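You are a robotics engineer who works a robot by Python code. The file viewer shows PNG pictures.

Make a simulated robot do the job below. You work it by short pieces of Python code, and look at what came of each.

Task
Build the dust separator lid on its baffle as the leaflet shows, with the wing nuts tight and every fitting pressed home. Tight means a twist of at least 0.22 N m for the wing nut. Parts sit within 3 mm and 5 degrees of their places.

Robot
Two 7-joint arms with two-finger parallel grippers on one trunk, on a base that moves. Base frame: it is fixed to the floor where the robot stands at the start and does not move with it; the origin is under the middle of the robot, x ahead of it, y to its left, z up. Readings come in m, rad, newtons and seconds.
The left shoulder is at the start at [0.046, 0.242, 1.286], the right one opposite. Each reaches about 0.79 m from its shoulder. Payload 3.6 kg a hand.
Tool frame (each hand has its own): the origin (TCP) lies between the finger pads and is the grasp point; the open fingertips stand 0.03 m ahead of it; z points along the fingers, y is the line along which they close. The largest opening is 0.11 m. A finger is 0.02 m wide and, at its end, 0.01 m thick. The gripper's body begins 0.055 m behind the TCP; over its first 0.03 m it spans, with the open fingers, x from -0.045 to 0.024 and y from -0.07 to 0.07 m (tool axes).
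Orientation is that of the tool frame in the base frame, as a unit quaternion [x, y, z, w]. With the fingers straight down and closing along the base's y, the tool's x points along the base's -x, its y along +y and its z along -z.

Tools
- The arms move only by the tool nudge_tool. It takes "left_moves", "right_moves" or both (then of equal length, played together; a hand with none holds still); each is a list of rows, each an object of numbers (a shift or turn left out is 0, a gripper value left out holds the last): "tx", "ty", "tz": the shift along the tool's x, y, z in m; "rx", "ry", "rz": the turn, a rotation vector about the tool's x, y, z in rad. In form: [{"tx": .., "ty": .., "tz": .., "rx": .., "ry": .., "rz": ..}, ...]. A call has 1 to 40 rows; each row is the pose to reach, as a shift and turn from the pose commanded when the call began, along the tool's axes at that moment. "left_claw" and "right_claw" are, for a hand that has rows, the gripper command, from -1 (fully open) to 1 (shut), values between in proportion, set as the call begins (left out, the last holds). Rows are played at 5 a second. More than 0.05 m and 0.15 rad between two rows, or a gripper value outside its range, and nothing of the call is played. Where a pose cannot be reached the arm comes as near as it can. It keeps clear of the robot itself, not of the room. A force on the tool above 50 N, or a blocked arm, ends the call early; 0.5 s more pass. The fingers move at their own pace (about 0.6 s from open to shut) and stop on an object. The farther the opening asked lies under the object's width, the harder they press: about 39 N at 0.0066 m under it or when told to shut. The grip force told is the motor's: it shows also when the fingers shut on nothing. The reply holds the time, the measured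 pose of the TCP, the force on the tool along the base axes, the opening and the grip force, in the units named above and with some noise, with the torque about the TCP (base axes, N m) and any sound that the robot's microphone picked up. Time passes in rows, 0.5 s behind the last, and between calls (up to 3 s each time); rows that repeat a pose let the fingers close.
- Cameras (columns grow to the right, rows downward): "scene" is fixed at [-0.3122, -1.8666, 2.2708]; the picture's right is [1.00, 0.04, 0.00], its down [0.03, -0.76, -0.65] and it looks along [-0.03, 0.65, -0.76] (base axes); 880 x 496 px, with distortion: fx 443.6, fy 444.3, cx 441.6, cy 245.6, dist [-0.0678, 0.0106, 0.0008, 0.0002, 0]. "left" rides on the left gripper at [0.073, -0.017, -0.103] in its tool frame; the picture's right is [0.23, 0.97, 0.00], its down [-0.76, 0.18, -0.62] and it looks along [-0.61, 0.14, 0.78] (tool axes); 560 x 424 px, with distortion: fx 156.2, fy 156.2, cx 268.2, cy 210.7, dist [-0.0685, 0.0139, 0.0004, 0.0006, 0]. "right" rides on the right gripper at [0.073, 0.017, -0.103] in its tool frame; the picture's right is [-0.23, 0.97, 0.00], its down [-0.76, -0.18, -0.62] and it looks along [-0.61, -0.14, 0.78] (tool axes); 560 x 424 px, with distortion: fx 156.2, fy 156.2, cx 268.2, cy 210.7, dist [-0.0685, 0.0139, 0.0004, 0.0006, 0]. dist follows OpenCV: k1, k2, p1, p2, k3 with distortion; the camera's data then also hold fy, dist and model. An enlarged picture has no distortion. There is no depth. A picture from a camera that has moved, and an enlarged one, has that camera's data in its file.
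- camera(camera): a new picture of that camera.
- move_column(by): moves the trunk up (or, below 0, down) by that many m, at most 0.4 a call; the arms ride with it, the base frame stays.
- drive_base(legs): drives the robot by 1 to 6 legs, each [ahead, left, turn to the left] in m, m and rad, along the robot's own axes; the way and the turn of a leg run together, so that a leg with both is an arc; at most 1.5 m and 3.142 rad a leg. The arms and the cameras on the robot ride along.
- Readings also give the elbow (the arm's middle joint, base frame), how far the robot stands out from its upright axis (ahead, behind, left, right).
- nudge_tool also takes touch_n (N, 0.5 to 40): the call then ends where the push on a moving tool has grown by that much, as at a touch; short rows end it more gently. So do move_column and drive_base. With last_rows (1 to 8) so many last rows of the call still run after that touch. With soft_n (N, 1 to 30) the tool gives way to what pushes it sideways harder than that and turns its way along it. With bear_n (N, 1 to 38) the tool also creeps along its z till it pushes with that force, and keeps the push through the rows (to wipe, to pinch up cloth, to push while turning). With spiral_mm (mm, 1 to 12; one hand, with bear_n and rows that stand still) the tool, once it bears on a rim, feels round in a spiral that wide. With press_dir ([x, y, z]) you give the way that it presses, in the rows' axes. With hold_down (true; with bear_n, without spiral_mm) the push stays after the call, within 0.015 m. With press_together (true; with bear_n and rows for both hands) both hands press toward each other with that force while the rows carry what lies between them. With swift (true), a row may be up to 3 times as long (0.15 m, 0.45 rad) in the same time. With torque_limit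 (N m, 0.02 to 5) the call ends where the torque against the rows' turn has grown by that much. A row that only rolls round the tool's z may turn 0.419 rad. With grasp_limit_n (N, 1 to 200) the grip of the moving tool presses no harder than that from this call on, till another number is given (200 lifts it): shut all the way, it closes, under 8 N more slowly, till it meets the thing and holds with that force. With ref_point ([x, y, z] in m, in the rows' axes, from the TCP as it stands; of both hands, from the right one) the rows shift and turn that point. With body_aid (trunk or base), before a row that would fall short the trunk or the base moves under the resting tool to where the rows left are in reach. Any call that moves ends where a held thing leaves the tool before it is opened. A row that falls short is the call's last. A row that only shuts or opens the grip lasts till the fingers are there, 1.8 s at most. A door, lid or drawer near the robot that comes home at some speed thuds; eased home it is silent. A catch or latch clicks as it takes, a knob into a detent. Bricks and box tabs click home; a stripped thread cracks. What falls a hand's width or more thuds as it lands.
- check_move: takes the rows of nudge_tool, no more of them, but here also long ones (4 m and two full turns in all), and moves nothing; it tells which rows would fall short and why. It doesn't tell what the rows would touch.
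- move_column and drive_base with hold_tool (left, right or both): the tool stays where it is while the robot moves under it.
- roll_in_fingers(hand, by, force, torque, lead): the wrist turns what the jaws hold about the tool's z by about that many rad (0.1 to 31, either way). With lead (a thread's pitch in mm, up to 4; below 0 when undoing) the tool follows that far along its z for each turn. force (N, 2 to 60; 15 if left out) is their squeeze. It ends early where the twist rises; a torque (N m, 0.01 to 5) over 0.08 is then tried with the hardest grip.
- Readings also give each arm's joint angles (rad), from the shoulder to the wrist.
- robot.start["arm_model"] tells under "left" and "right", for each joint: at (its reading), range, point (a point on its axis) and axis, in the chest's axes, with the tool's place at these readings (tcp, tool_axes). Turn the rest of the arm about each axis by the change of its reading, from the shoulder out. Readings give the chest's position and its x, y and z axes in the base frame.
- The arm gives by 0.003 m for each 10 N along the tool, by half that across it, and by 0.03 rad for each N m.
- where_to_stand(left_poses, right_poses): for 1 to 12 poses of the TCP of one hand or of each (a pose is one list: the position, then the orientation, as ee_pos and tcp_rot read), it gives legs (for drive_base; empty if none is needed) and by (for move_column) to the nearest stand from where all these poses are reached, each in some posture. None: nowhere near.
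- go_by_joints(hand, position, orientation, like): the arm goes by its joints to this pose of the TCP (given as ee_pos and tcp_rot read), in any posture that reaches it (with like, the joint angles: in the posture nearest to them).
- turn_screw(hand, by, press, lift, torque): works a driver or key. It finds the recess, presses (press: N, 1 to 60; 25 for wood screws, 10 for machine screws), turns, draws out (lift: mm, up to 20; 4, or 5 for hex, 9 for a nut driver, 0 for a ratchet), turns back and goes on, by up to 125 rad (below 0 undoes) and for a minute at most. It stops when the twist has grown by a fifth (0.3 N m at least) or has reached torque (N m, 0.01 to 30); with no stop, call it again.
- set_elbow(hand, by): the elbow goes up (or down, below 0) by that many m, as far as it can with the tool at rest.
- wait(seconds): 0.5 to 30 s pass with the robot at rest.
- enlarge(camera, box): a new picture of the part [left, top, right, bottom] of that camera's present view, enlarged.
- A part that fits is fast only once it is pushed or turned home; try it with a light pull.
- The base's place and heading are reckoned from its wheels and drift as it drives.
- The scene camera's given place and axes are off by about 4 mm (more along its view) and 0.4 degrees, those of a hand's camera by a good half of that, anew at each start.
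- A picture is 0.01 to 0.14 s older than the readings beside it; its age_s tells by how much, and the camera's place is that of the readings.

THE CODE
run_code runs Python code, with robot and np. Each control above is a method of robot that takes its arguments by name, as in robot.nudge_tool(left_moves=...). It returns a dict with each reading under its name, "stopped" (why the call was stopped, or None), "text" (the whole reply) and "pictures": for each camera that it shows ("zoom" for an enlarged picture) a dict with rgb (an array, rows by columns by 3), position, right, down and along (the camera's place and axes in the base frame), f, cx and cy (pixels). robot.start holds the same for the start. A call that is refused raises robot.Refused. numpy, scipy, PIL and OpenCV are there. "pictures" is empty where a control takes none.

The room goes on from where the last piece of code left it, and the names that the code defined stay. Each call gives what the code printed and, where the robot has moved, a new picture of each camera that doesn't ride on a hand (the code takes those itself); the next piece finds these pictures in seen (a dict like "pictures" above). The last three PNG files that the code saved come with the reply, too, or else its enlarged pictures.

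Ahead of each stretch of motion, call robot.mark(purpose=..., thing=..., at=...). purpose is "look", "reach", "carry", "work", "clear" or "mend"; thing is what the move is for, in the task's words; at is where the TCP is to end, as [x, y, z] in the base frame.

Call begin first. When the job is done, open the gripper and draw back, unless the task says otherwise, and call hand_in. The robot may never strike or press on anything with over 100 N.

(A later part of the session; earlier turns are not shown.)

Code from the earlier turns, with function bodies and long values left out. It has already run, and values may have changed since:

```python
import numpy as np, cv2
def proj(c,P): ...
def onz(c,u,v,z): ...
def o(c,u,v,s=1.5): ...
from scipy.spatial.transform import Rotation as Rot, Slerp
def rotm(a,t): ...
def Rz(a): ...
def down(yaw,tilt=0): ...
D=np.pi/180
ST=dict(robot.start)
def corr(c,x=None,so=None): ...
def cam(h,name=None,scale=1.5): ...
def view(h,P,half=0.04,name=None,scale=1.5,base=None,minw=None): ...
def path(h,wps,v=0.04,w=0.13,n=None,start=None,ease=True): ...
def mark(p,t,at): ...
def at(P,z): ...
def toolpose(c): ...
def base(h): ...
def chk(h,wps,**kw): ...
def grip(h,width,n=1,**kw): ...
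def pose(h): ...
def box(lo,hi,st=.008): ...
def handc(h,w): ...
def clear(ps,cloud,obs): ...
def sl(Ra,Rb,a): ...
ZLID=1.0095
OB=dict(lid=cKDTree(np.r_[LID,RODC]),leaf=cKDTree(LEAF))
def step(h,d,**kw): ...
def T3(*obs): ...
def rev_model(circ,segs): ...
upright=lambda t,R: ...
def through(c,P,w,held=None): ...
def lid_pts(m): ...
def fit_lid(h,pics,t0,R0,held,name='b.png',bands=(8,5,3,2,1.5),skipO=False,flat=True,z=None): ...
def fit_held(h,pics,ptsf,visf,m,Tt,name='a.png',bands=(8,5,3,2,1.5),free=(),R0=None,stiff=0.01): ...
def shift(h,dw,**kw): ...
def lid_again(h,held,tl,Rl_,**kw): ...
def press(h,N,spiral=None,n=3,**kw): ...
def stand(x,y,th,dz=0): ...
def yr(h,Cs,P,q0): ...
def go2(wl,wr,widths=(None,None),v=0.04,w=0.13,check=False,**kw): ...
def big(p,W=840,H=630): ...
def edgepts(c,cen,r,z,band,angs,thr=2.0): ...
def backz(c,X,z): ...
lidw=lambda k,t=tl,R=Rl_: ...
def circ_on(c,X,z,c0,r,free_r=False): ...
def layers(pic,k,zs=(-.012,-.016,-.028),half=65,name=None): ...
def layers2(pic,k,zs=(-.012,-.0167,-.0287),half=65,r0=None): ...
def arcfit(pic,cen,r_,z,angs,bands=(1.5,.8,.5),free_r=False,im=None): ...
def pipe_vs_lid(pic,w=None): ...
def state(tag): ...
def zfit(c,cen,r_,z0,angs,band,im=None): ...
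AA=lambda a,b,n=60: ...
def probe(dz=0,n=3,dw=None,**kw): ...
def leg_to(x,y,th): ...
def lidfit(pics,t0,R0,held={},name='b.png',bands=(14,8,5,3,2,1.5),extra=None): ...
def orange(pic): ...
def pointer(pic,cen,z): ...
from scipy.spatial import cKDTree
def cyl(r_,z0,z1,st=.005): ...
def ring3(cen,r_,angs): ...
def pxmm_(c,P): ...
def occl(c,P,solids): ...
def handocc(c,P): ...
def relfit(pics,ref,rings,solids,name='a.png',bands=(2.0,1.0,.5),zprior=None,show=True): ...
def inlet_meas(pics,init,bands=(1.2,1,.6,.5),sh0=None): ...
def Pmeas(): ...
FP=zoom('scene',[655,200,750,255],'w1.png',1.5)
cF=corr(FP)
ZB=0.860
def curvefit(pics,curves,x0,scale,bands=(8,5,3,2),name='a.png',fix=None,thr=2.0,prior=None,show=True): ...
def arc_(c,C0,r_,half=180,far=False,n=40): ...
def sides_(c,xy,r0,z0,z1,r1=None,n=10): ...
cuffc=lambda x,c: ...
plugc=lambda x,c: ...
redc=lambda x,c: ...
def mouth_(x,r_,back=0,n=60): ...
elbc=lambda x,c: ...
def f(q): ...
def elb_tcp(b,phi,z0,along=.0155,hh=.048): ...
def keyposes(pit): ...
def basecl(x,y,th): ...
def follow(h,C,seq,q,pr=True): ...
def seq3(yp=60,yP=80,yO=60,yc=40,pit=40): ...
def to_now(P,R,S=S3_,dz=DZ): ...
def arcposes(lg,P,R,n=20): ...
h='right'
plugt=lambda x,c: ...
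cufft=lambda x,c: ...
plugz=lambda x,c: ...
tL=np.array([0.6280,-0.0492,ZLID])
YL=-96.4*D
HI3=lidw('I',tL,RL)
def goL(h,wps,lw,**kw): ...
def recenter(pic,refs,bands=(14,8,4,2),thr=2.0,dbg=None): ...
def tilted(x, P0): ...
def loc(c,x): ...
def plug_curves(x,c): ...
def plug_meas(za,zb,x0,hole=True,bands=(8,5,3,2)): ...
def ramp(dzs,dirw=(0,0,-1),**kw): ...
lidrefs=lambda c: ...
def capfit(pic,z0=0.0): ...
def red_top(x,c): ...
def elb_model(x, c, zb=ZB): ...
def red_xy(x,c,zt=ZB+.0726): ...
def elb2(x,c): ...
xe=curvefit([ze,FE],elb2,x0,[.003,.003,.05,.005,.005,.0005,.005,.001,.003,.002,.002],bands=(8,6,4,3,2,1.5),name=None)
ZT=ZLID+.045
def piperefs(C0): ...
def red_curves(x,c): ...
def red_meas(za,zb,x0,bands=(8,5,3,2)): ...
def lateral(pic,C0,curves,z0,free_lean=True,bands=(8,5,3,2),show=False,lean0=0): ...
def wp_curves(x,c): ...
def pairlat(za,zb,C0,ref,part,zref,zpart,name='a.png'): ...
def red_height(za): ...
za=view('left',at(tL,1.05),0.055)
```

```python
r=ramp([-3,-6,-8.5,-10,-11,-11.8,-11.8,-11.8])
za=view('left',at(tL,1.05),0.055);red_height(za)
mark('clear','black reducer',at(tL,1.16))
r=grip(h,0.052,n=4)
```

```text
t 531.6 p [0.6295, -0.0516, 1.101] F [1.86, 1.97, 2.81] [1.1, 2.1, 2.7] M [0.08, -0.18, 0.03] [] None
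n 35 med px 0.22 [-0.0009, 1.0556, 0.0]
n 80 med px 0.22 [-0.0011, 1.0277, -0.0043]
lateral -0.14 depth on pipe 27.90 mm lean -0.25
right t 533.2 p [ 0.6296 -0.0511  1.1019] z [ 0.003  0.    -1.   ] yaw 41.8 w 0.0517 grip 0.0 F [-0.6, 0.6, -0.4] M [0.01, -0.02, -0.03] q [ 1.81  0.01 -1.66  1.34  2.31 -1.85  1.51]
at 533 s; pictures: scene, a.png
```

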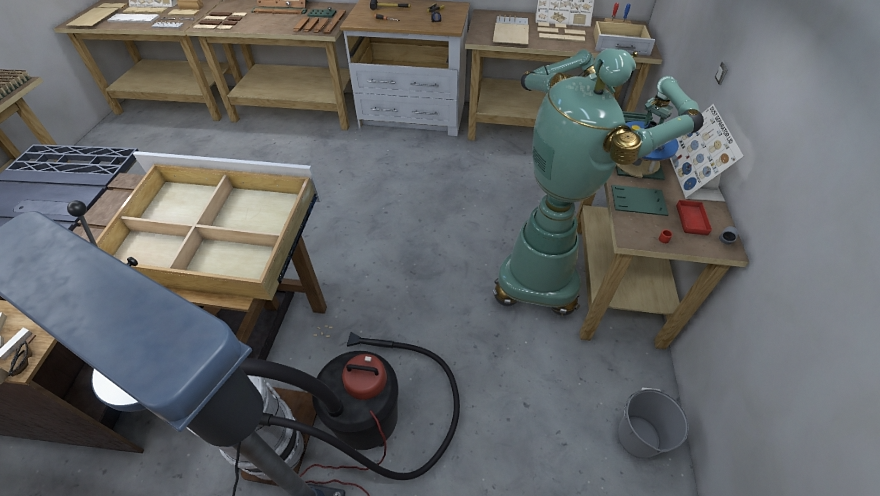

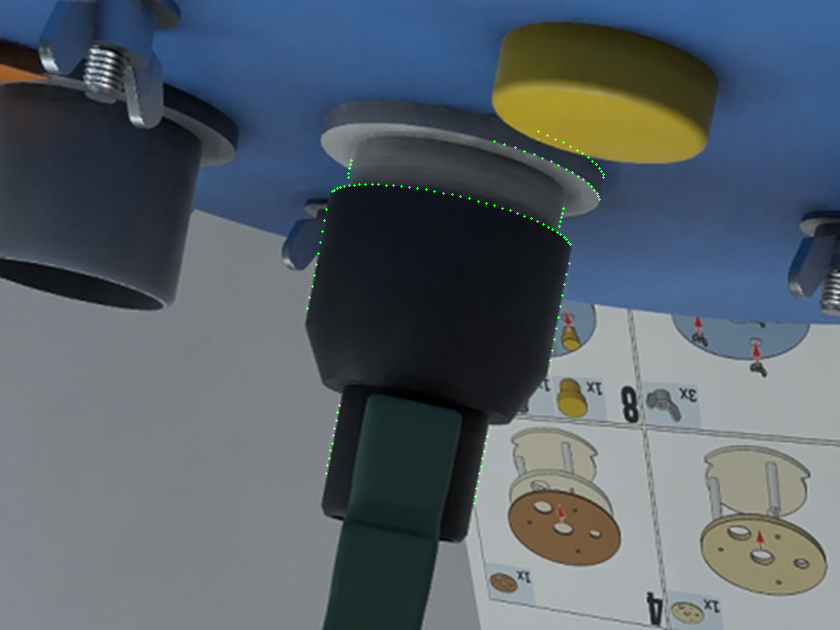

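```python
OB['red']=cKDTree(np.r_[cyl(.0286,0,.03),cyl(.025,.03,.042),cyl(.0175,.042,.0726)]+at(tL,1.0266))
PIT=42*D
def elb_pose(B,phi,s=.0495,t=-.0145):
    al=s*np.sin(PIT)+t*np.cos(PIT);z=s*np.cos(PIT)-t*np.sin(PIT);return np.array([B[0]+al*np.cos(phi),B[1]+al*np.sin(phi),B[2]+z]),down(phi+np.pi,PIT)
def elb_cloud():
    pts=[cyl(.0288,0,.03)]
    for a in np.linspace(0,np.pi/2,14): pts.append(cyl(.028,0,0)[:35]@rotm([0,1,0],a).T+[.03*(1-np.cos(a)),0,.03+.03*np.sin(a)])
    for x in (.034,.039,.043,.047): pts.append(cyl(.0288,0,0)[:36]@rotm([0,1,0],np.pi/2).T+[x,0,.06])
    return np.vstack(pts)
EC=elb_cloud();BE=np.array([xe[0],xe[1],ZB]);PHI=xe[2];OB['elbow']=cKDTree(EC@Rz(PHI).T+BE)
OB['tray']=cKDTree(box([.70,-.54,.86],[.84,-.35,.893]));OB['bench']=cKDTree(box([.45,-.70,.86],[1.0,-.3,.86]))
Pg,Rg=elb_pose(BE,PHI);print(Pg,clear([(Pg,Rg)],handc('right',.074),OB));Ppre=Pg-.06*Rg[:,2]
RCl=down(-50*D,42*D);Pcl=at(tL,ZLID+.001)-RCl@[.01,0,.03];print(Pcl,clear([(Pcl,RCl)],handc('left',.078),OB));Pcp=Pcl-.03*RCl[:,2]
p0,R0=base('right');pl0,Rl0=base('left')
wr=[(at(p0,1.145),R0),(np.array([.69,-.21,1.15]),sl(R0,Rg,.25)),(np.array([.785,-.48,1.06]),sl(R0,Rg,.75)),(Ppre+[-.008,-.003,.025],Rg),(Ppre,Rg)]
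wl=[(np.array([.50,.13,1.115]),sl(Rl0,RCl,.5)),(Pcp-.04*RCl[:,2],RCl),(Pcp,RCl)]
txt,pl_,pr_=go2(wl,wr,check=True);print(txt,len(pl_));print(clear(pl_,handc('left',.08),OB));print(clear(pr_[3:],handc('right',.074),OB))
print(min(cKDTree(a[0]+handc('left',.11)@a[1].T).query(b[0]+handc('right',.074)@b[1].T)[0].min() for a,b in zip(pl_,pr_)))
```

```text
[ 0.87456469 -0.58479593  0.90648806] {'lid': 0.38, 'leaf': 0.226, 'rack': 0.69, 'white': 0.496, 'nuts': 0.417, 'inlet': 0.442, 'wall': 0.021, 'plug': 0.593, 'red': 0.501, 'elbow': 0.007, 'tray': 0.007, 'bench': 0.018}
[ 0.61987358 -0.03951531  1.03948565] {'lid': 0.001, 'leaf': 0.194, 'rack': 0.151, 'white': 0.006, 'nuts': 0.011, 'inlet': 0.011, 'wall': 0.338, 'plug': 0.039, 'red': 0.008, 'elbow': 0.543, 'tray': 0.306, 'bench': 0.265}
every row is in reach 21
{'lid': 0.004, 'leaf': 0.217, 'rack': 0.154, 'white': 0.015, 'nuts': 0.015, 'inlet': 0.026, 'wall': 0.351, 'plug': 0.039, 'red': 0.012, 'elbow': 0.568, 'tray': 0.333, 'bench': 0.29}
{'lid': 0.063, 'leaf': 0.124, 'rack': 0.295, 'white': 0.065, 'nuts': 0.086, 'inlet': 0.07, 'wall': 0.042, 'plug': 0.128, 'red': 0.021, 'elbow': 0.009, 'tray': 0.048, 'bench': 0.062}
0.198575238750327
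at 533 s; pictures: scene
```

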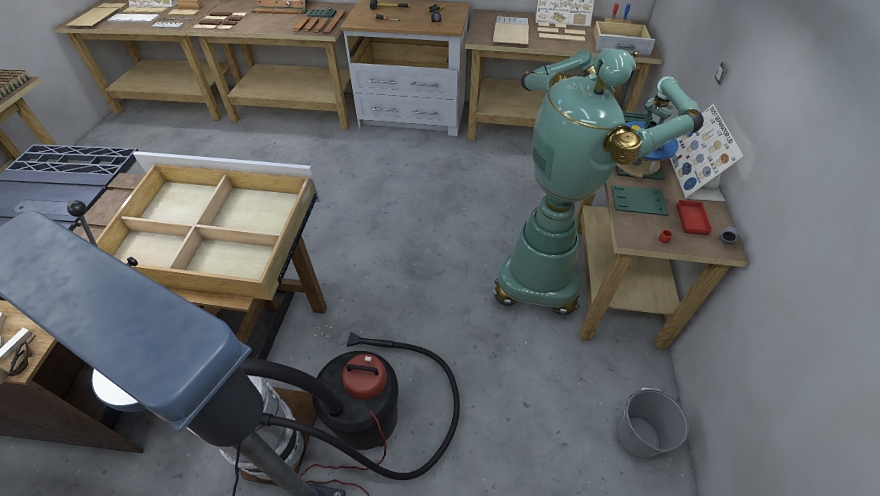

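```python
tc=[onz(cF,*o(FP,u,v,1.5)[1:],.892) for u,v in ((779,405),(442,372),(645,42),(335,14))];print(np.round(tc,3),onz(cF,*o(FP,728,474,1.5)[1:],.86).round(3))
tcn=np.array(tc)+[-.0035,-.004,0];OB['tray']=cKDTree(np.vstack([np.linspace(tcn[a],tcn[b],40)-[0,0,z] for a,b in ((0,1),(0,2),(1,3),(2,3)) for z in (0,.01,.02,.03)]))
print(clear([(Pg,Rg)],handc('right',.074),{'tray':OB['tray']}))
wl=[(np.array([.50,.125,1.135]),sl(Rl0,RCl,.85)),(Pcp-.04*RCl[:,2],RCl),(Pcp,RCl)]
txt,pl_,pr_=go2(wl,wr,check=True);print(txt,len(pl_));print(clear(pl_,handc('left',.08),OB))
```

```text
[[ 0.823 -0.537  0.892]
 [ 0.718 -0.526  0.892]
 [ 0.842 -0.363  0.892]
 [ 0.738 -0.353  0.892]] [ 0.821 -0.539  0.86 ]
{'tray': 0.011}
every row is in reach 21
{'lid': 0.004, 'leaf': 0.217, 'rack': 0.161, 'white': 0.015, 'nuts': 0.015, 'inlet': 0.026, 'wall': 0.351, 'plug': 0.039, 'red': 0.012, 'elbow': 0.568, 'tray': 0.352, 'bench': 0.29}
at 533 s; pictures: scene
```

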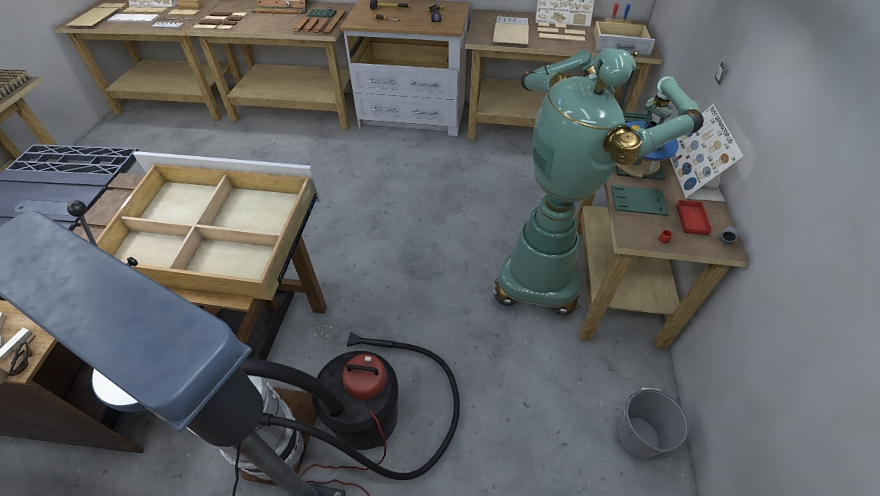

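```python
cl_=handc('left',.08);print(OB['lid'].data.min(0),OB['lid'].data.max(0))
for p_,R_ in pl_[::2]+[pl_[-1]]:
    d,i=OB['lid'].query(p_+cl_@R_.T);k=d.argmin();print(round(d[k],3),cl_[k].round(3),OB['lid'].data[i[k]].round(3))
```

```text
[ 0.47823953 -0.19771721  0.88      ] [0.77818726 0.10225666 1.056     ]
0.155 [ 0.01 -0.04  0.03] [0.52  0.056 1.01 ]
0.137 [ 0.01 -0.04  0.03] [0.52  0.056 1.01 ]
0.12 [ 0.01 -0.04  0.03] [0.52  0.056 1.01 ]
0.107 [ 0.01 -0.04  0.03] [0.515 0.05  1.01 ]
0.095 [ 0.01 -0.04  0.03] [0.515 0.05  1.01 ]
0.088 [0.01  0.045 0.03 ] [0.582 0.09  1.01 ]
0.079 [-0.01 -0.04  0.03] [ 0.603 -0.023  1.056]
0.058 [-0.005 -0.04   0.03 ] [ 0.603 -0.023  1.056]
0.038 [-0.01  0.04  0.03] [ 0.637 -0.023  1.056]
0.015 [-0.01  0.04  0.03] [ 0.645 -0.023  1.056]
0.004 [-0.01  0.04  0.03] [ 0.653 -0.023  1.047]
0.004 [-0.01  0.04  0.03] [ 0.653 -0.023  1.047]
at 533 s; pictures: none, as the robot has not moved
```

```python
mark('mend','white outlet pipe',Pcl)
r=go2(wl,wr,widths=(0.080,0.074))
za=view('left',at(tL,1.03),0.06,'w1.png');zs_=view('scene',at(tL,1.04),0.07,'w2.png');zb=view('right',BE+[-.012,-.016,.045],0.06,'w3.png')
```

```text
left t 538.0 p [ 0.6069 -0.0245  1.062 ] z [ 0.427 -0.517 -0.742] yaw -50.1 w 0.0798 grip 0.1 F [0.3, 0.8, -0.2] M [-0.01, 0.03, 0.0] q [ 0.87  0.68 -0.76  2.06  1.7  -1.55  0.28]
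right t 538.0 p [ 0.8525 -0.6173  0.9491] z [ 0.401  0.535 -0.744] yaw 53.1 w 0.0737 grip 0.1 F [0.3, 0.3, -0.1] M [0.0, -0.01, -0.02] q [ 1.13  1.38 -1.49  1.2   2.66 -0.85 -1.07]
at 538 s; pictures: scene, w1.png, w2.png, w3.png
```

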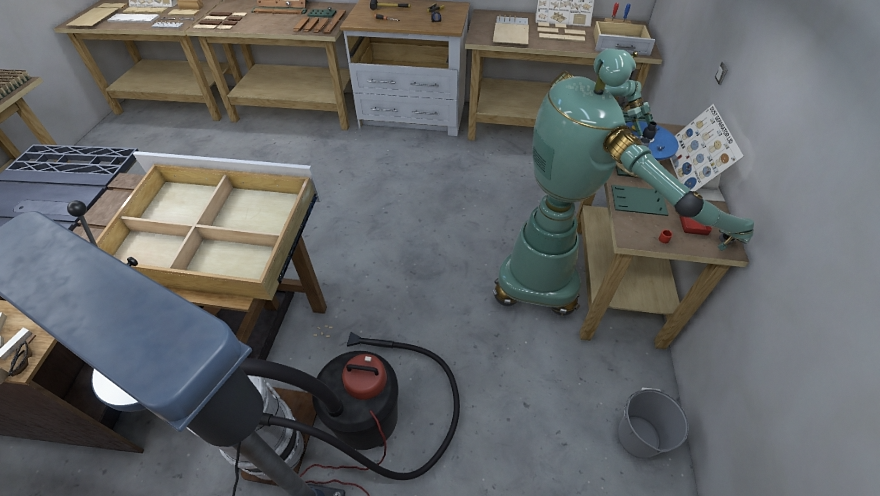

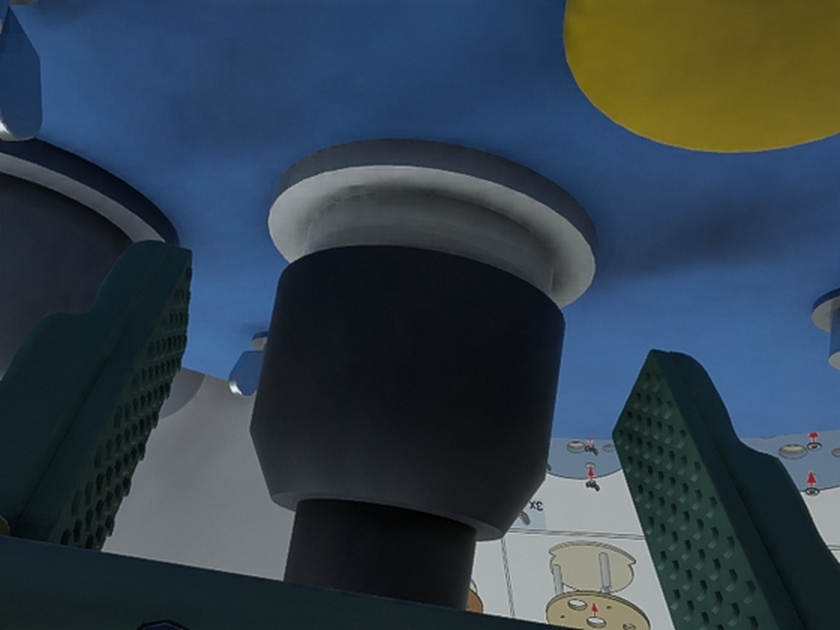

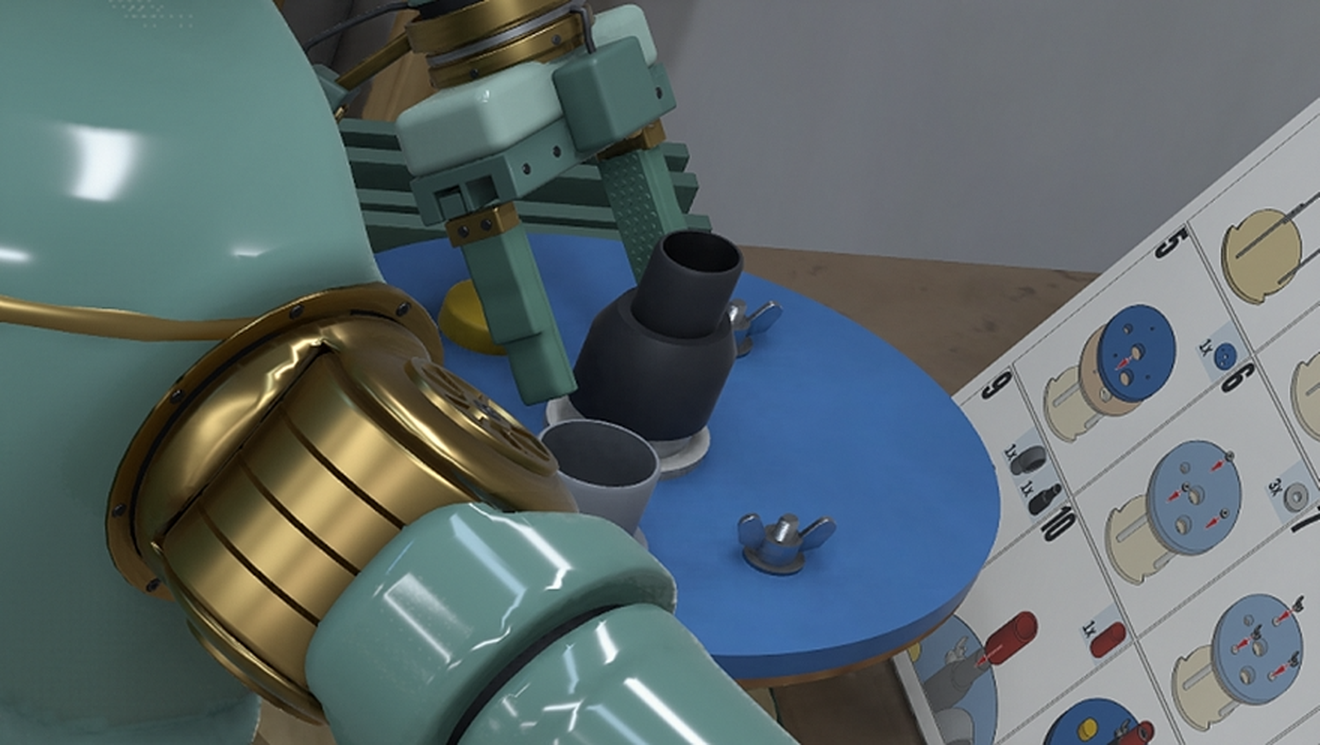

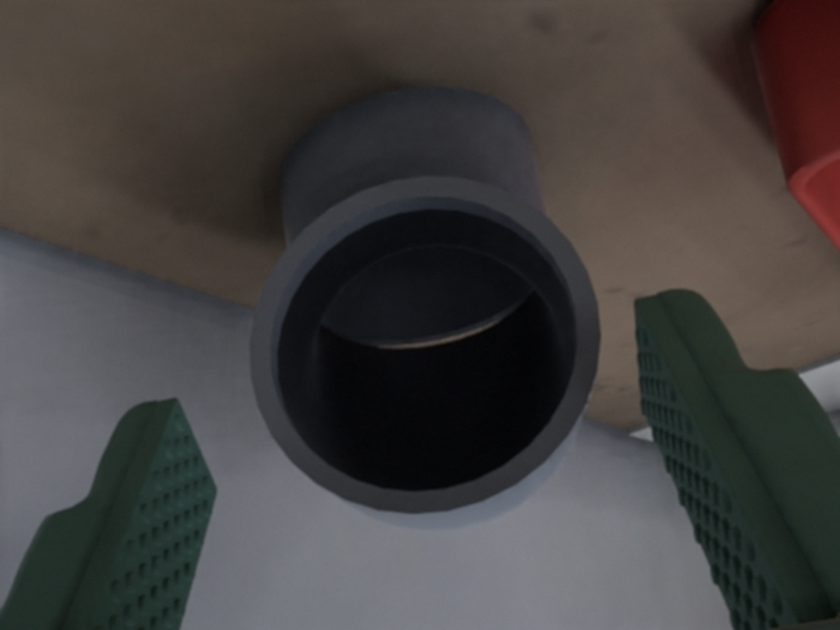

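```python
def col_curves(x,c):
    l=loc(c,x);L=[arc_(l,[0,0,.005],.033,100),arc_(l,[0,0,0],.033,75),arc_(l,[0,0,.0171],.0286,70)]+sides_(l,[0,0],.0286,.020,.044)+sides_(l,[0,0],.0175,.066,.078,n=6)
    return [np.array(x[:3])+P for P in L]
h='left'
xw=curvefit([za],col_curves,tL,[.005,.005,.005],bands=(14,8,5,3,2));pc,Rc=toolpose(za)
corner=pc+Rc@[.01,0,.03];d_=xw+[0,0,.0015]-corner;print('corner to go mm',(d_*1e3).round(1),'tool',(Rc.T@d_*1e3).round(1))
# where the fingertip corners really are: project the model corner into the picture
for s in (1,-1): print(proj(corr(za),pc+Rc@[.01,s*.04,.03]).round()*1.5,proj(corr(za),pc+Rc@[-.01,s*.04,.03]).round()*1.5)
```

```text
n 146 med px 0.24 [0.6307, -0.0515, 1.0096]
corner to go mm [ 15.8 -16.8 -21.8] tool [-2.6  1.4 31.6]
[[648.  346.5]] [[606. 435.]]
[[198. 246.]] [[189. 351.]]
at 538 s; pictures: a.png
```

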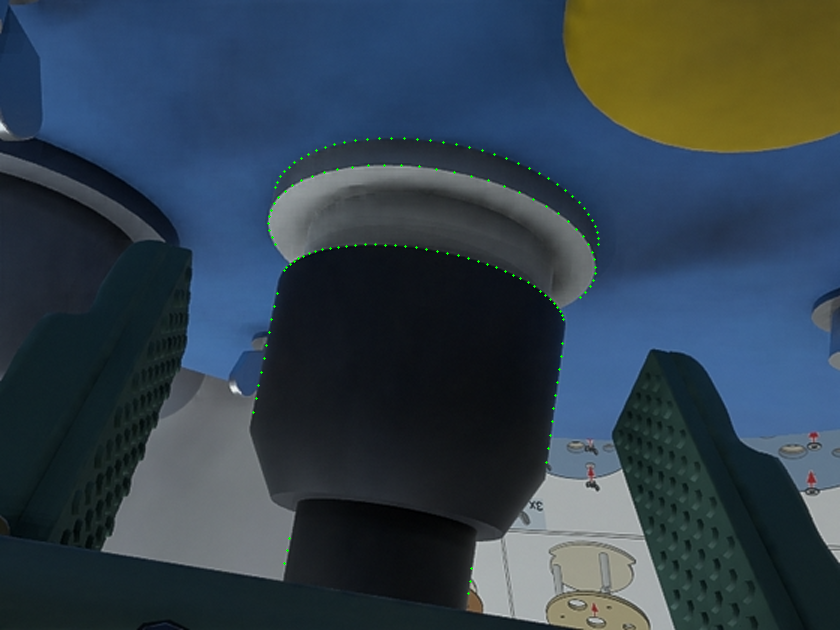

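```python
r=shift(h,d_+[0,0,.0003],v=.006,touch_n=6)
za=view('left',at(tL,1.025),0.055)
xw=curvefit([za],lambda x,c:col_curves(x,c)[:5],xw,[.005,.005,.005],bands=(14,8,5,3,2));pc,Rc=toolpose(za)
corner=pc+Rc@[.01,0,.03];d_=xw+[0,0,.0012]-corner;print('corner to go mm',(d_*1e3).round(1),'fwd',(d_@[np.cos(-50*D),np.sin(-50*D),0]*1e3).round(1),'side',(Rc[:,1]@d_*1e3).round(1))
```

```text
left t 539.8 p [ 0.6221 -0.0415  1.0411] z [ 0.426 -0.516 -0.743] yaw -50.1 w 0.0798 grip 0.0 F [0.4, 0.1, 0.3] M [-0.06, -0.01, 0.02] q [ 0.85  0.6  -0.8   1.99  1.62 -1.52  0.26]
n 140 med px 0.24 [0.6284, -0.0509, 1.0102]
corner to go mm [-1.   0.  -0.6] fwd -0.7 side -0.8
at 540 s; pictures: scene, a.png
```

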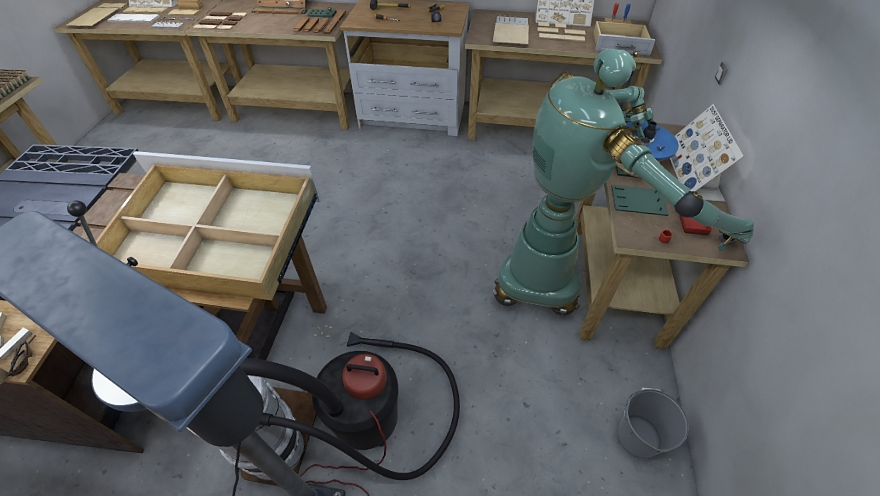

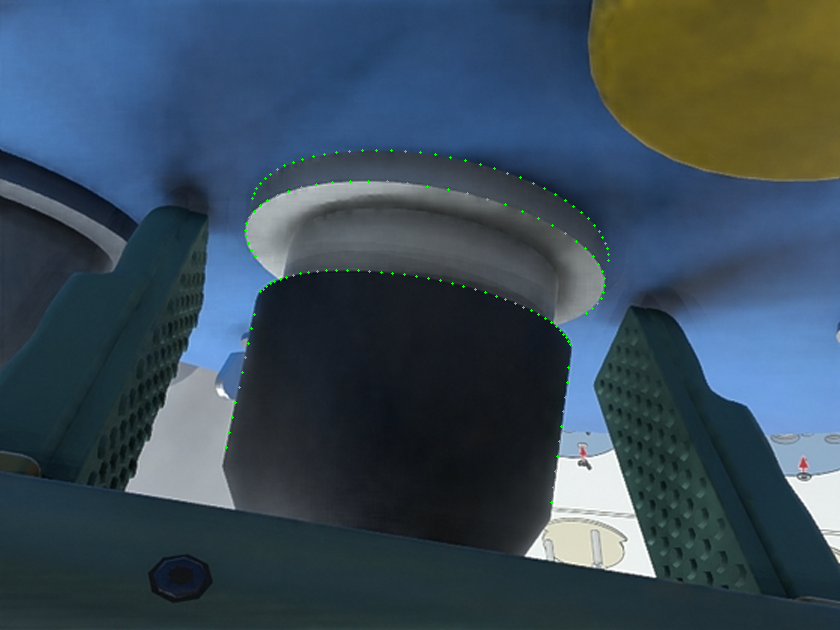

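```python
r=probe(0,5,dw=Rc[:,1]*(Rc[:,1]@d_)+[0,0,-.0003],left_claw=1.0);print(ST['left_width'],ST['left_finger_force'])
for k in range(4):
    if 'snap' in r['text'] or ST['left_width']<.062: break
    r=probe(0,3,dw=[0,0,-.0005])
za=view('left',at(tL,1.025),0.055,'w1.png')
```

```text
t 541.2 p [0.6234, -0.0415, 1.0399] F [1.97, 0.12, 2.05] [3.7, -0.7, 2.3] M [-0.07, 0.02, 0.01] ['heard: snap'] None
0.0628 38.8
at 541 s; pictures: scene, w1.png
```

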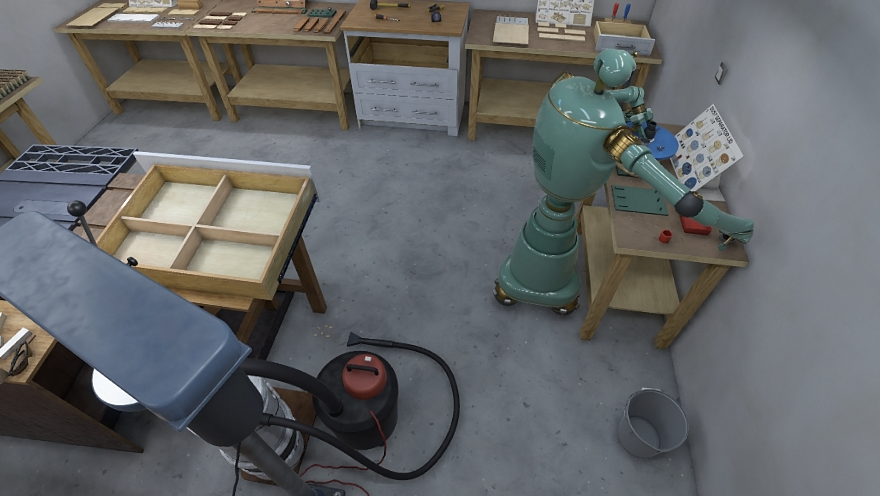

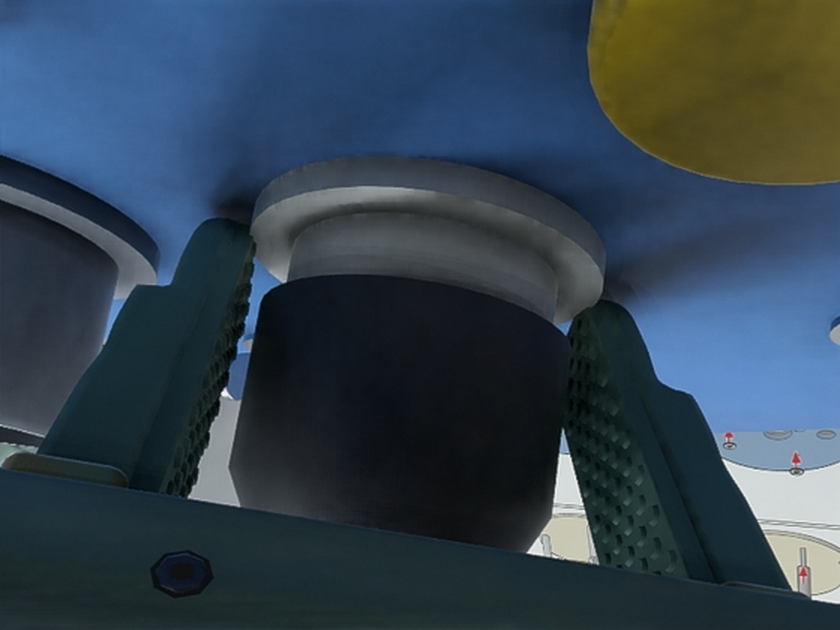

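```python
r=ramp([1.5,3.2,3.2,3.2])
r=ramp([-1.5,-3,-3.8,-4.4,-4.8,-4.8,-4.8,-4.8]);print(ST['left_width'])
```

```text
t 542.1 p [0.6233, -0.0414, 1.0398] F [2.98, 0.22, 9.13] [3.1, 0.6, 9.7] M [-0.11, 0.0, 0.02] [] None
t 543.8 p [0.6234, -0.0415, 1.0399] F [1.2, 0.68, -4.11] [0.4, 0.8, -4.5] M [-0.01, -0.02, -0.01] [] None
0.0628
at 544 s; pictures: scene
```

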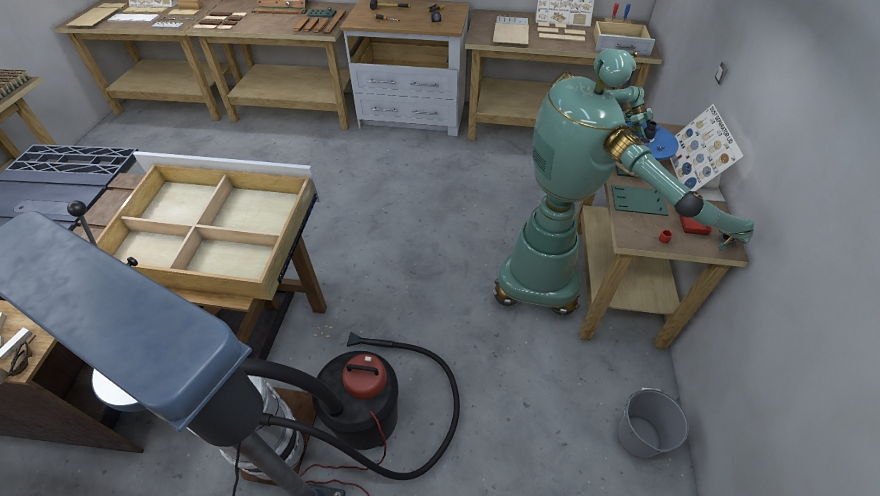

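```python
r=ramp([3,6,9,9,9]);r=ramp([-3,-5.5,-7,-8,-8.6,-8.6,-8.6,-8.6])
if 'pop' not in r['text']:
    mark('clear','white outlet pipe',Pcp)
    r=grip(h,0.080,n=4)
za=view('left',at(tL,1.025),0.055,'w1.png')
```

```text
t 544.9 p [0.6231, -0.0413, 1.0397] F [1.87, 1.71, 16.91] [1.7, 0.7, 17.1] M [-0.17, -0.02, -0.06] [] None
t 546.6 p [0.6233, -0.0415, 1.0399] F [1.37, 0.24, 0.33] [1.4, -0.1, 0.1] M [-0.05, -0.03, -0.01] [] None
left t 547.8 p [ 0.6212 -0.0413  1.0405] z [ 0.43  -0.515 -0.742] yaw -50.1 w 0.0797 grip 0.2 F [-0.8, 0.6, 0.0] M [0.01, -0.06, 0.0] q [ 0.84  0.59 -0.78  2.    1.61 -1.53  0.25]
at 548 s; pictures: scene, w1.png
```

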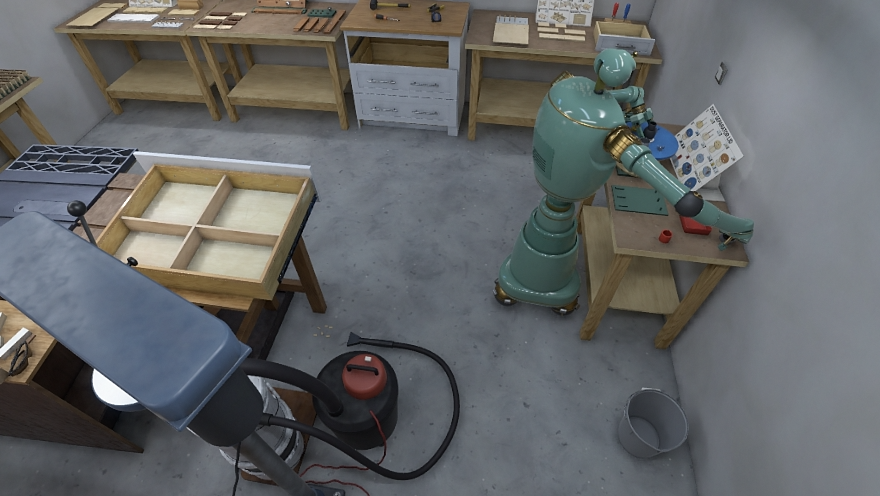

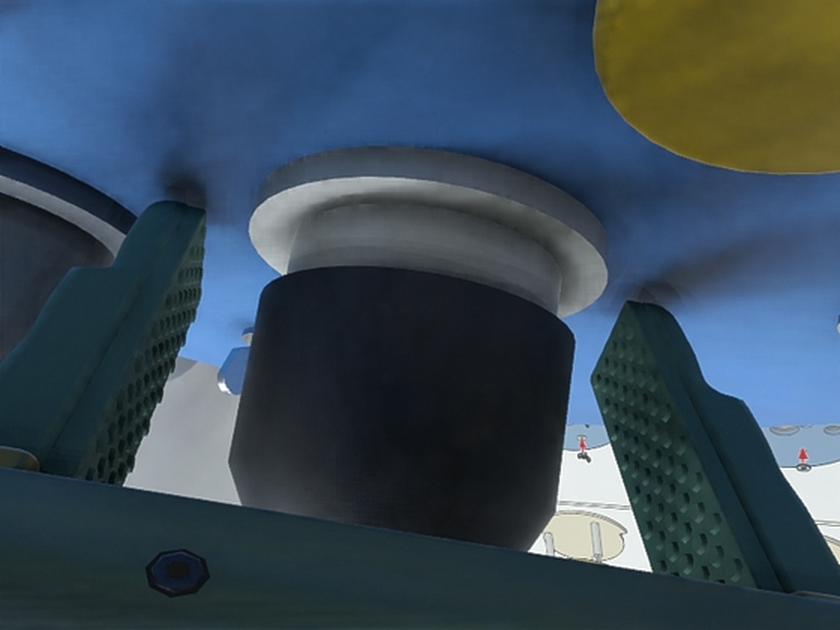

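```python
zb=view('right',BE+[-.012,-.016,.045],0.06)
ED=[.047,.0595,.0288,.030,.028,.004]
def elb3(x,c): return elb_model([x[0],x[1],x[2]]+ED,c,zb=x[3])+sides_(c,x[:2],.0288,x[3]+.002,x[3]+.018,n=8)
xe3=curvefit([zb],elb3,[BE[0],BE[1],PHI,ZB],[.005,.005,.05,.005],bands=(14,8,5,3,2,1.5));print(np.degrees(xe3[2]))
pc,Rc=toolpose(zb);Pg,Rg=elb_pose([xe3[0],xe3[1],xe3[3]],xe3[2]);print('to go in tool mm',(Rc.T@(Pg-pc)*1e3).round(1),'rot',np.degrees(Rot.from_matrix(Rc.T@Rg).as_rotvec()).round(2))
```

```text
n 173 med px 0.22 [0.8883, -0.5654, -2.2324, 0.8591]
-127.9093136675786
to go in tool mm [-0.8  2.9 59. ] rot [ 0.71 -0.03  0.72]
at 548 s; pictures: a.png
```

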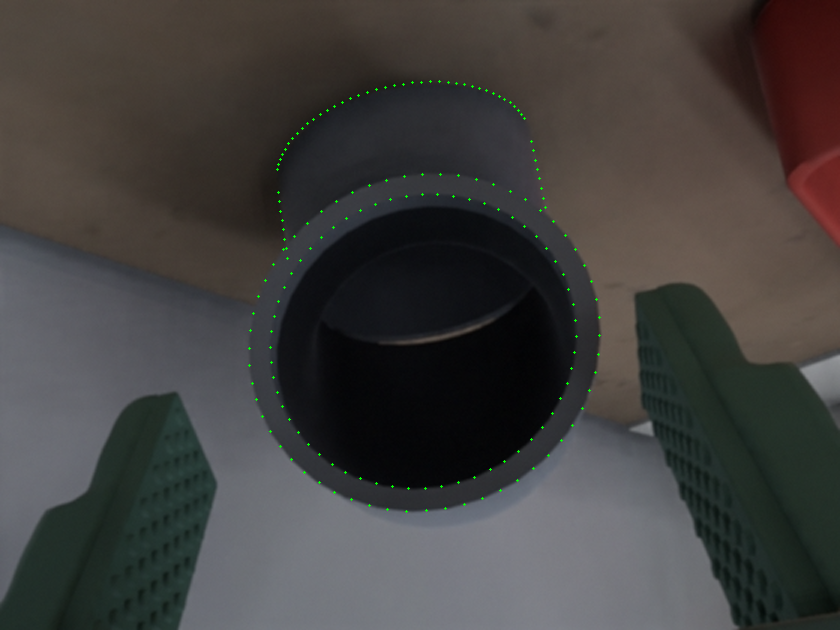

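```python
Pg,Rg=elb_pose([xe3[0],xe3[1],xe3[3]],-127.6*D);p0,R0=base('right');tg=p0+(Pg-pc)-.001*Rg[:,2]
pl0,Rl0=base('left');RLk=down(-54*D,54*D);PLk=np.array([.485,.125,1.11])
wl=[(pl0-.07*Rl0[:,2],Rl0),(PLk,RLk)];wr=[(tg-.04*Rg[:,2],Rg),(tg,Rg)]
txt,pl_,pr_=go2(wl,wr,check=True,v=.03);print(txt,len(pl_));print(clear(pl_[1:],handc('left',.08),OB));print(clear(pr_,handc('right',.074),OB))
if txt.startswith('every row'):
    mark('reach','grey elbow',tg)
    r=go2(wl,wr,v=.03);h='right'
    zb=view('right',BE+[-.005,-.007,.03],0.055)
    xe4=curvefit([zb],elb3,xe3,[.005,.005,.02,.005],bands=(14,8,5,3,2,1.5));pc,Rc=toolpose(zb);Pg,Rg=elb_pose([xe4[0],xe4[1],xe4[3]],xe4[2]);print('to go in tool mm',(Rc.T@(Pg-pc)*1e3).round(1),'rot',np.degrees(Rot.from_matrix(Rc.T@Rg).as_rotvec()).round(2))
```

```text
every row is in reach 9
{'lid': 0.014, 'leaf': 0.231, 'rack': 0.155, 'white': 0.02, 'nuts': 0.026, 'inlet': 0.034, 'wall': 0.357, 'plug': 0.047, 'red': 0.016, 'elbow': 0.582, 'tray': 0.368, 'bench': 0.308}
{'lid': 0.379, 'leaf': 0.224, 'rack': 0.689, 'white': 0.494, 'nuts': 0.416, 'inlet': 0.44, 'wall': 0.022, 'plug': 0.591, 'red': 0.5, 'elbow': 0.006, 'tray': 0.01, 'bench': 0.017}
left t 550.0 p [0.4843 0.1239 1.1102] z [ 0.478 -0.652 -0.589] yaw -53.8 w 0.0797 grip 0.0 F [0.2, -1.3, -0.7] M [0.01, -0.01, 0.01] q [ 0.12  1.27  0.04  2.15  2.36 -1.28 -0.47]
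right t 550.0 p [ 0.8721 -0.5839  0.9056] z [ 0.409  0.528 -0.744] yaw 52.1 w 0.0737 grip 0.0 F [0.0, 0.5, 0.7] M [-0.02, -0.02, 0.01] q [ 1.01  1.23 -1.39  1.08  2.6  -0.78 -1.08]
n 128 med px 0.24 [0.8881, -0.5648, -2.2329, 0.858]
to go in tool mm [-1.1 -0.6  2. ] rot [ 0.08 -0.06 -0.07]
at 550 s; pictures: scene, a.png
```

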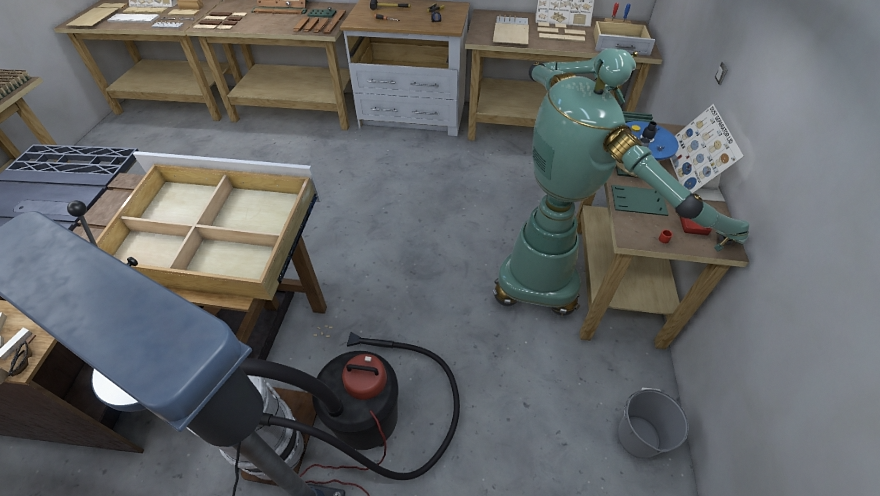

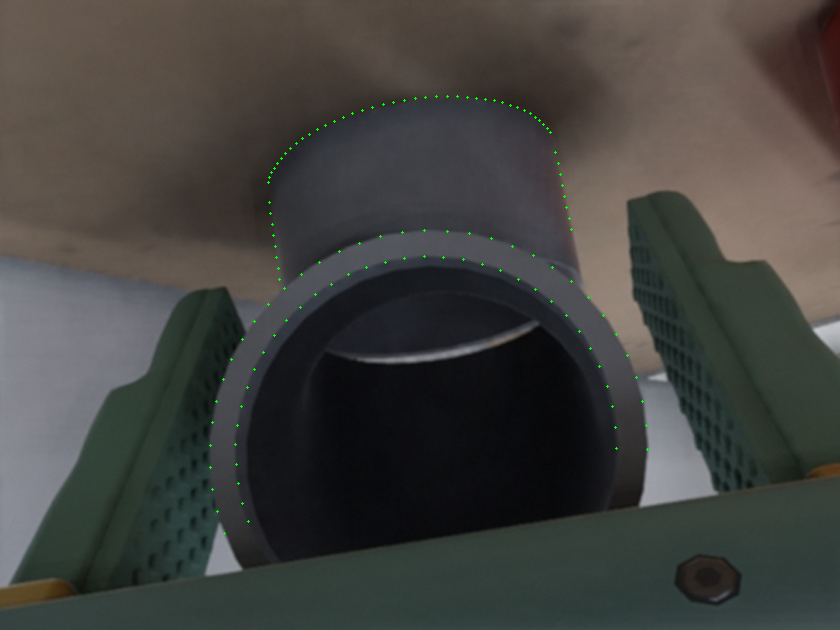

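```python
r=step(h,[-.0005,-.0005,.003],n=1,hold=1)
r=grip(h,0.0,n=2)
def elb6(x,c,R0=np.eye(3)):
    # x: socket bottom centre, lean x, lean y, heading
    Rt=Rot.from_rotvec([-x[4],x[3],0]).as_matrix();l=dict(position=Rt.T@(c['position']-np.array(x[:3])))
    L=elb_model([0,0,x[5]]+ED,l,zb=0.);L=L[:2]+sides_(l,[0,0],.0288,.002,.02,n=9)
    return [np.array(x[:3])+P@Rt.T for P in L]
zb=view('right',BE+[-.005,-.007,.03],0.055)
xe5=curvefit([zb],elb6,[xe4[0],xe4[1],xe4[3],0,0,xe4[2]],[.005,.005,.005,.02,.02,.02],bands=(10,6,3,2,1.5));pc,Rc=toolpose(zb)
Re_=Rot.from_rotvec([-xe5[4],xe5[3],0]).as_matrix()@Rz(xe5[5]);TE=Rc.T@(xe5[:3]-pc);REt=Rc.T@Re_;print('socket in tool',(TE*1e3).round(1),np.degrees(xe5[3:]).round(2));print(REt.round(3))
```

```text
right t 550.5 p [ 0.8745 -0.5826  0.9047] z [ 0.408  0.528 -0.745] yaw 52.1 w 0.0737 grip 0.0 F [0.4, 0.1, 0.4] M [-0.01, 0.04, -0.01] q [ 1.01  1.21 -1.39  1.07  2.6  -0.78 -1.08]
right t 551.5 p [ 0.8744 -0.5825  0.9052] z [ 0.408  0.528 -0.745] yaw 52.1 w 0.0566 grip 39.3 F [-0.3, -0.3, 1.6] M [-0.01, -0.04, 0.0] q [ 1.01  1.21 -1.38  1.07  2.59 -0.78 -1.08]
n 83 med px 0.13 [0.8877, -0.5665, 0.8601, -0.0124, -0.0041, -2.2203]
socket in tool [14.4 -0.3 47.9] [  -0.71   -0.24 -127.21]
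[[ 0.751 -0.016 -0.66 ]
 [-0.012 -1.     0.01 ]
 [-0.66   0.001 -0.751]]
at 552 s; pictures: scene, a.png
```

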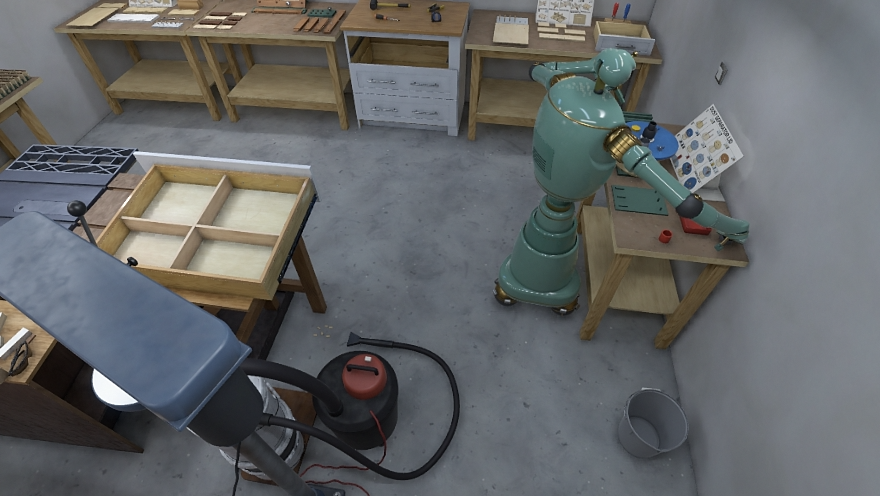

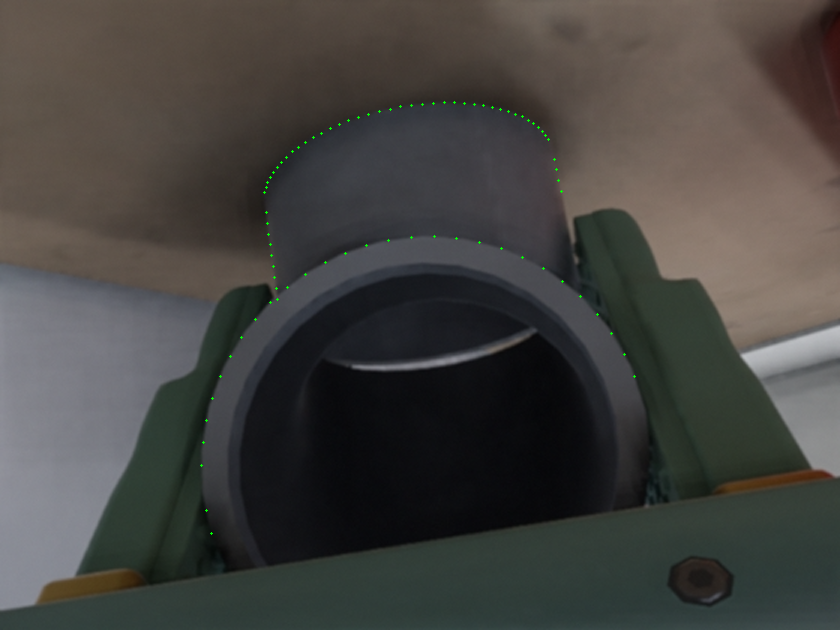

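```python
import inspect
h='right';p0,R0=pose(h);print(p0,base(h)[0])
# elbow frame now
Re=R0@REt;print('elbow now',p0+R0@TE,np.degrees(np.arctan2(Re[1,0],Re[0,0])),Re[:,2])
Rt=Rz(YL)@REt.T   # tool orientation for upright elbow with mouth at YL
print('target tool z',Rt[:,2], np.degrees(Rot.from_matrix(Rt.T@down(YL+np.pi,PIT)).magnitude()))
def epose(B,phi=YL):
    R=Rz(phi)@REt.T;return np.array(B)-R@TE,R
Bh=at(HI3,ZT+.016)+np.array([.002,-.0015,0])
print(epose(Bh))
B0=p0+R0@TE;ph0=np.arctan2(Re[1,0],Re[0,0])
wps=[(p0+[0,0,.05],R0),epose([.86,-.50,1.02],ph0),epose([.76,-.33,1.09],np.radians(-117)),epose([.64,-.18,1.092],np.radians(-101)),epose(at(Bh,ZT+.03)),epose(Bh)]
chk(h,wps)
ps=path(h,wps,start=base(h));print(len(ps))
print(EC.shape,EC.min(0),EC.max(0))
cam('scene','b.png');cam('right','c.png');cam('left','a.png')
```

```text
[ 0.87444703 -0.58249931  0.90519366] [ 0.87514905 -0.58211214  0.90414993]
elbow now [ 0.88766719 -0.56585799  0.85991109] -127.17671195575052 [-0.01193905 -0.00362615  0.99992215]
target tool z [ 0.07431858  0.65567339 -0.75137817] 1.1524604297998373
(array([ 0.57960619, -0.14987041,  1.11599722]), array([[-0.09947571, -0.99226072,  0.07431858],
       [-0.7448296 ,  0.12377913,  0.65567339],
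       [-0.65979804,  0.0098689 , -0.75137817]]))
every row is in reach
18
(886, 3) [-0.0288 -0.0288  0.    ] [0.047      0.0288     0.08836246]
at 552 s; pictures: scene, b.png, c.png, a.png
```

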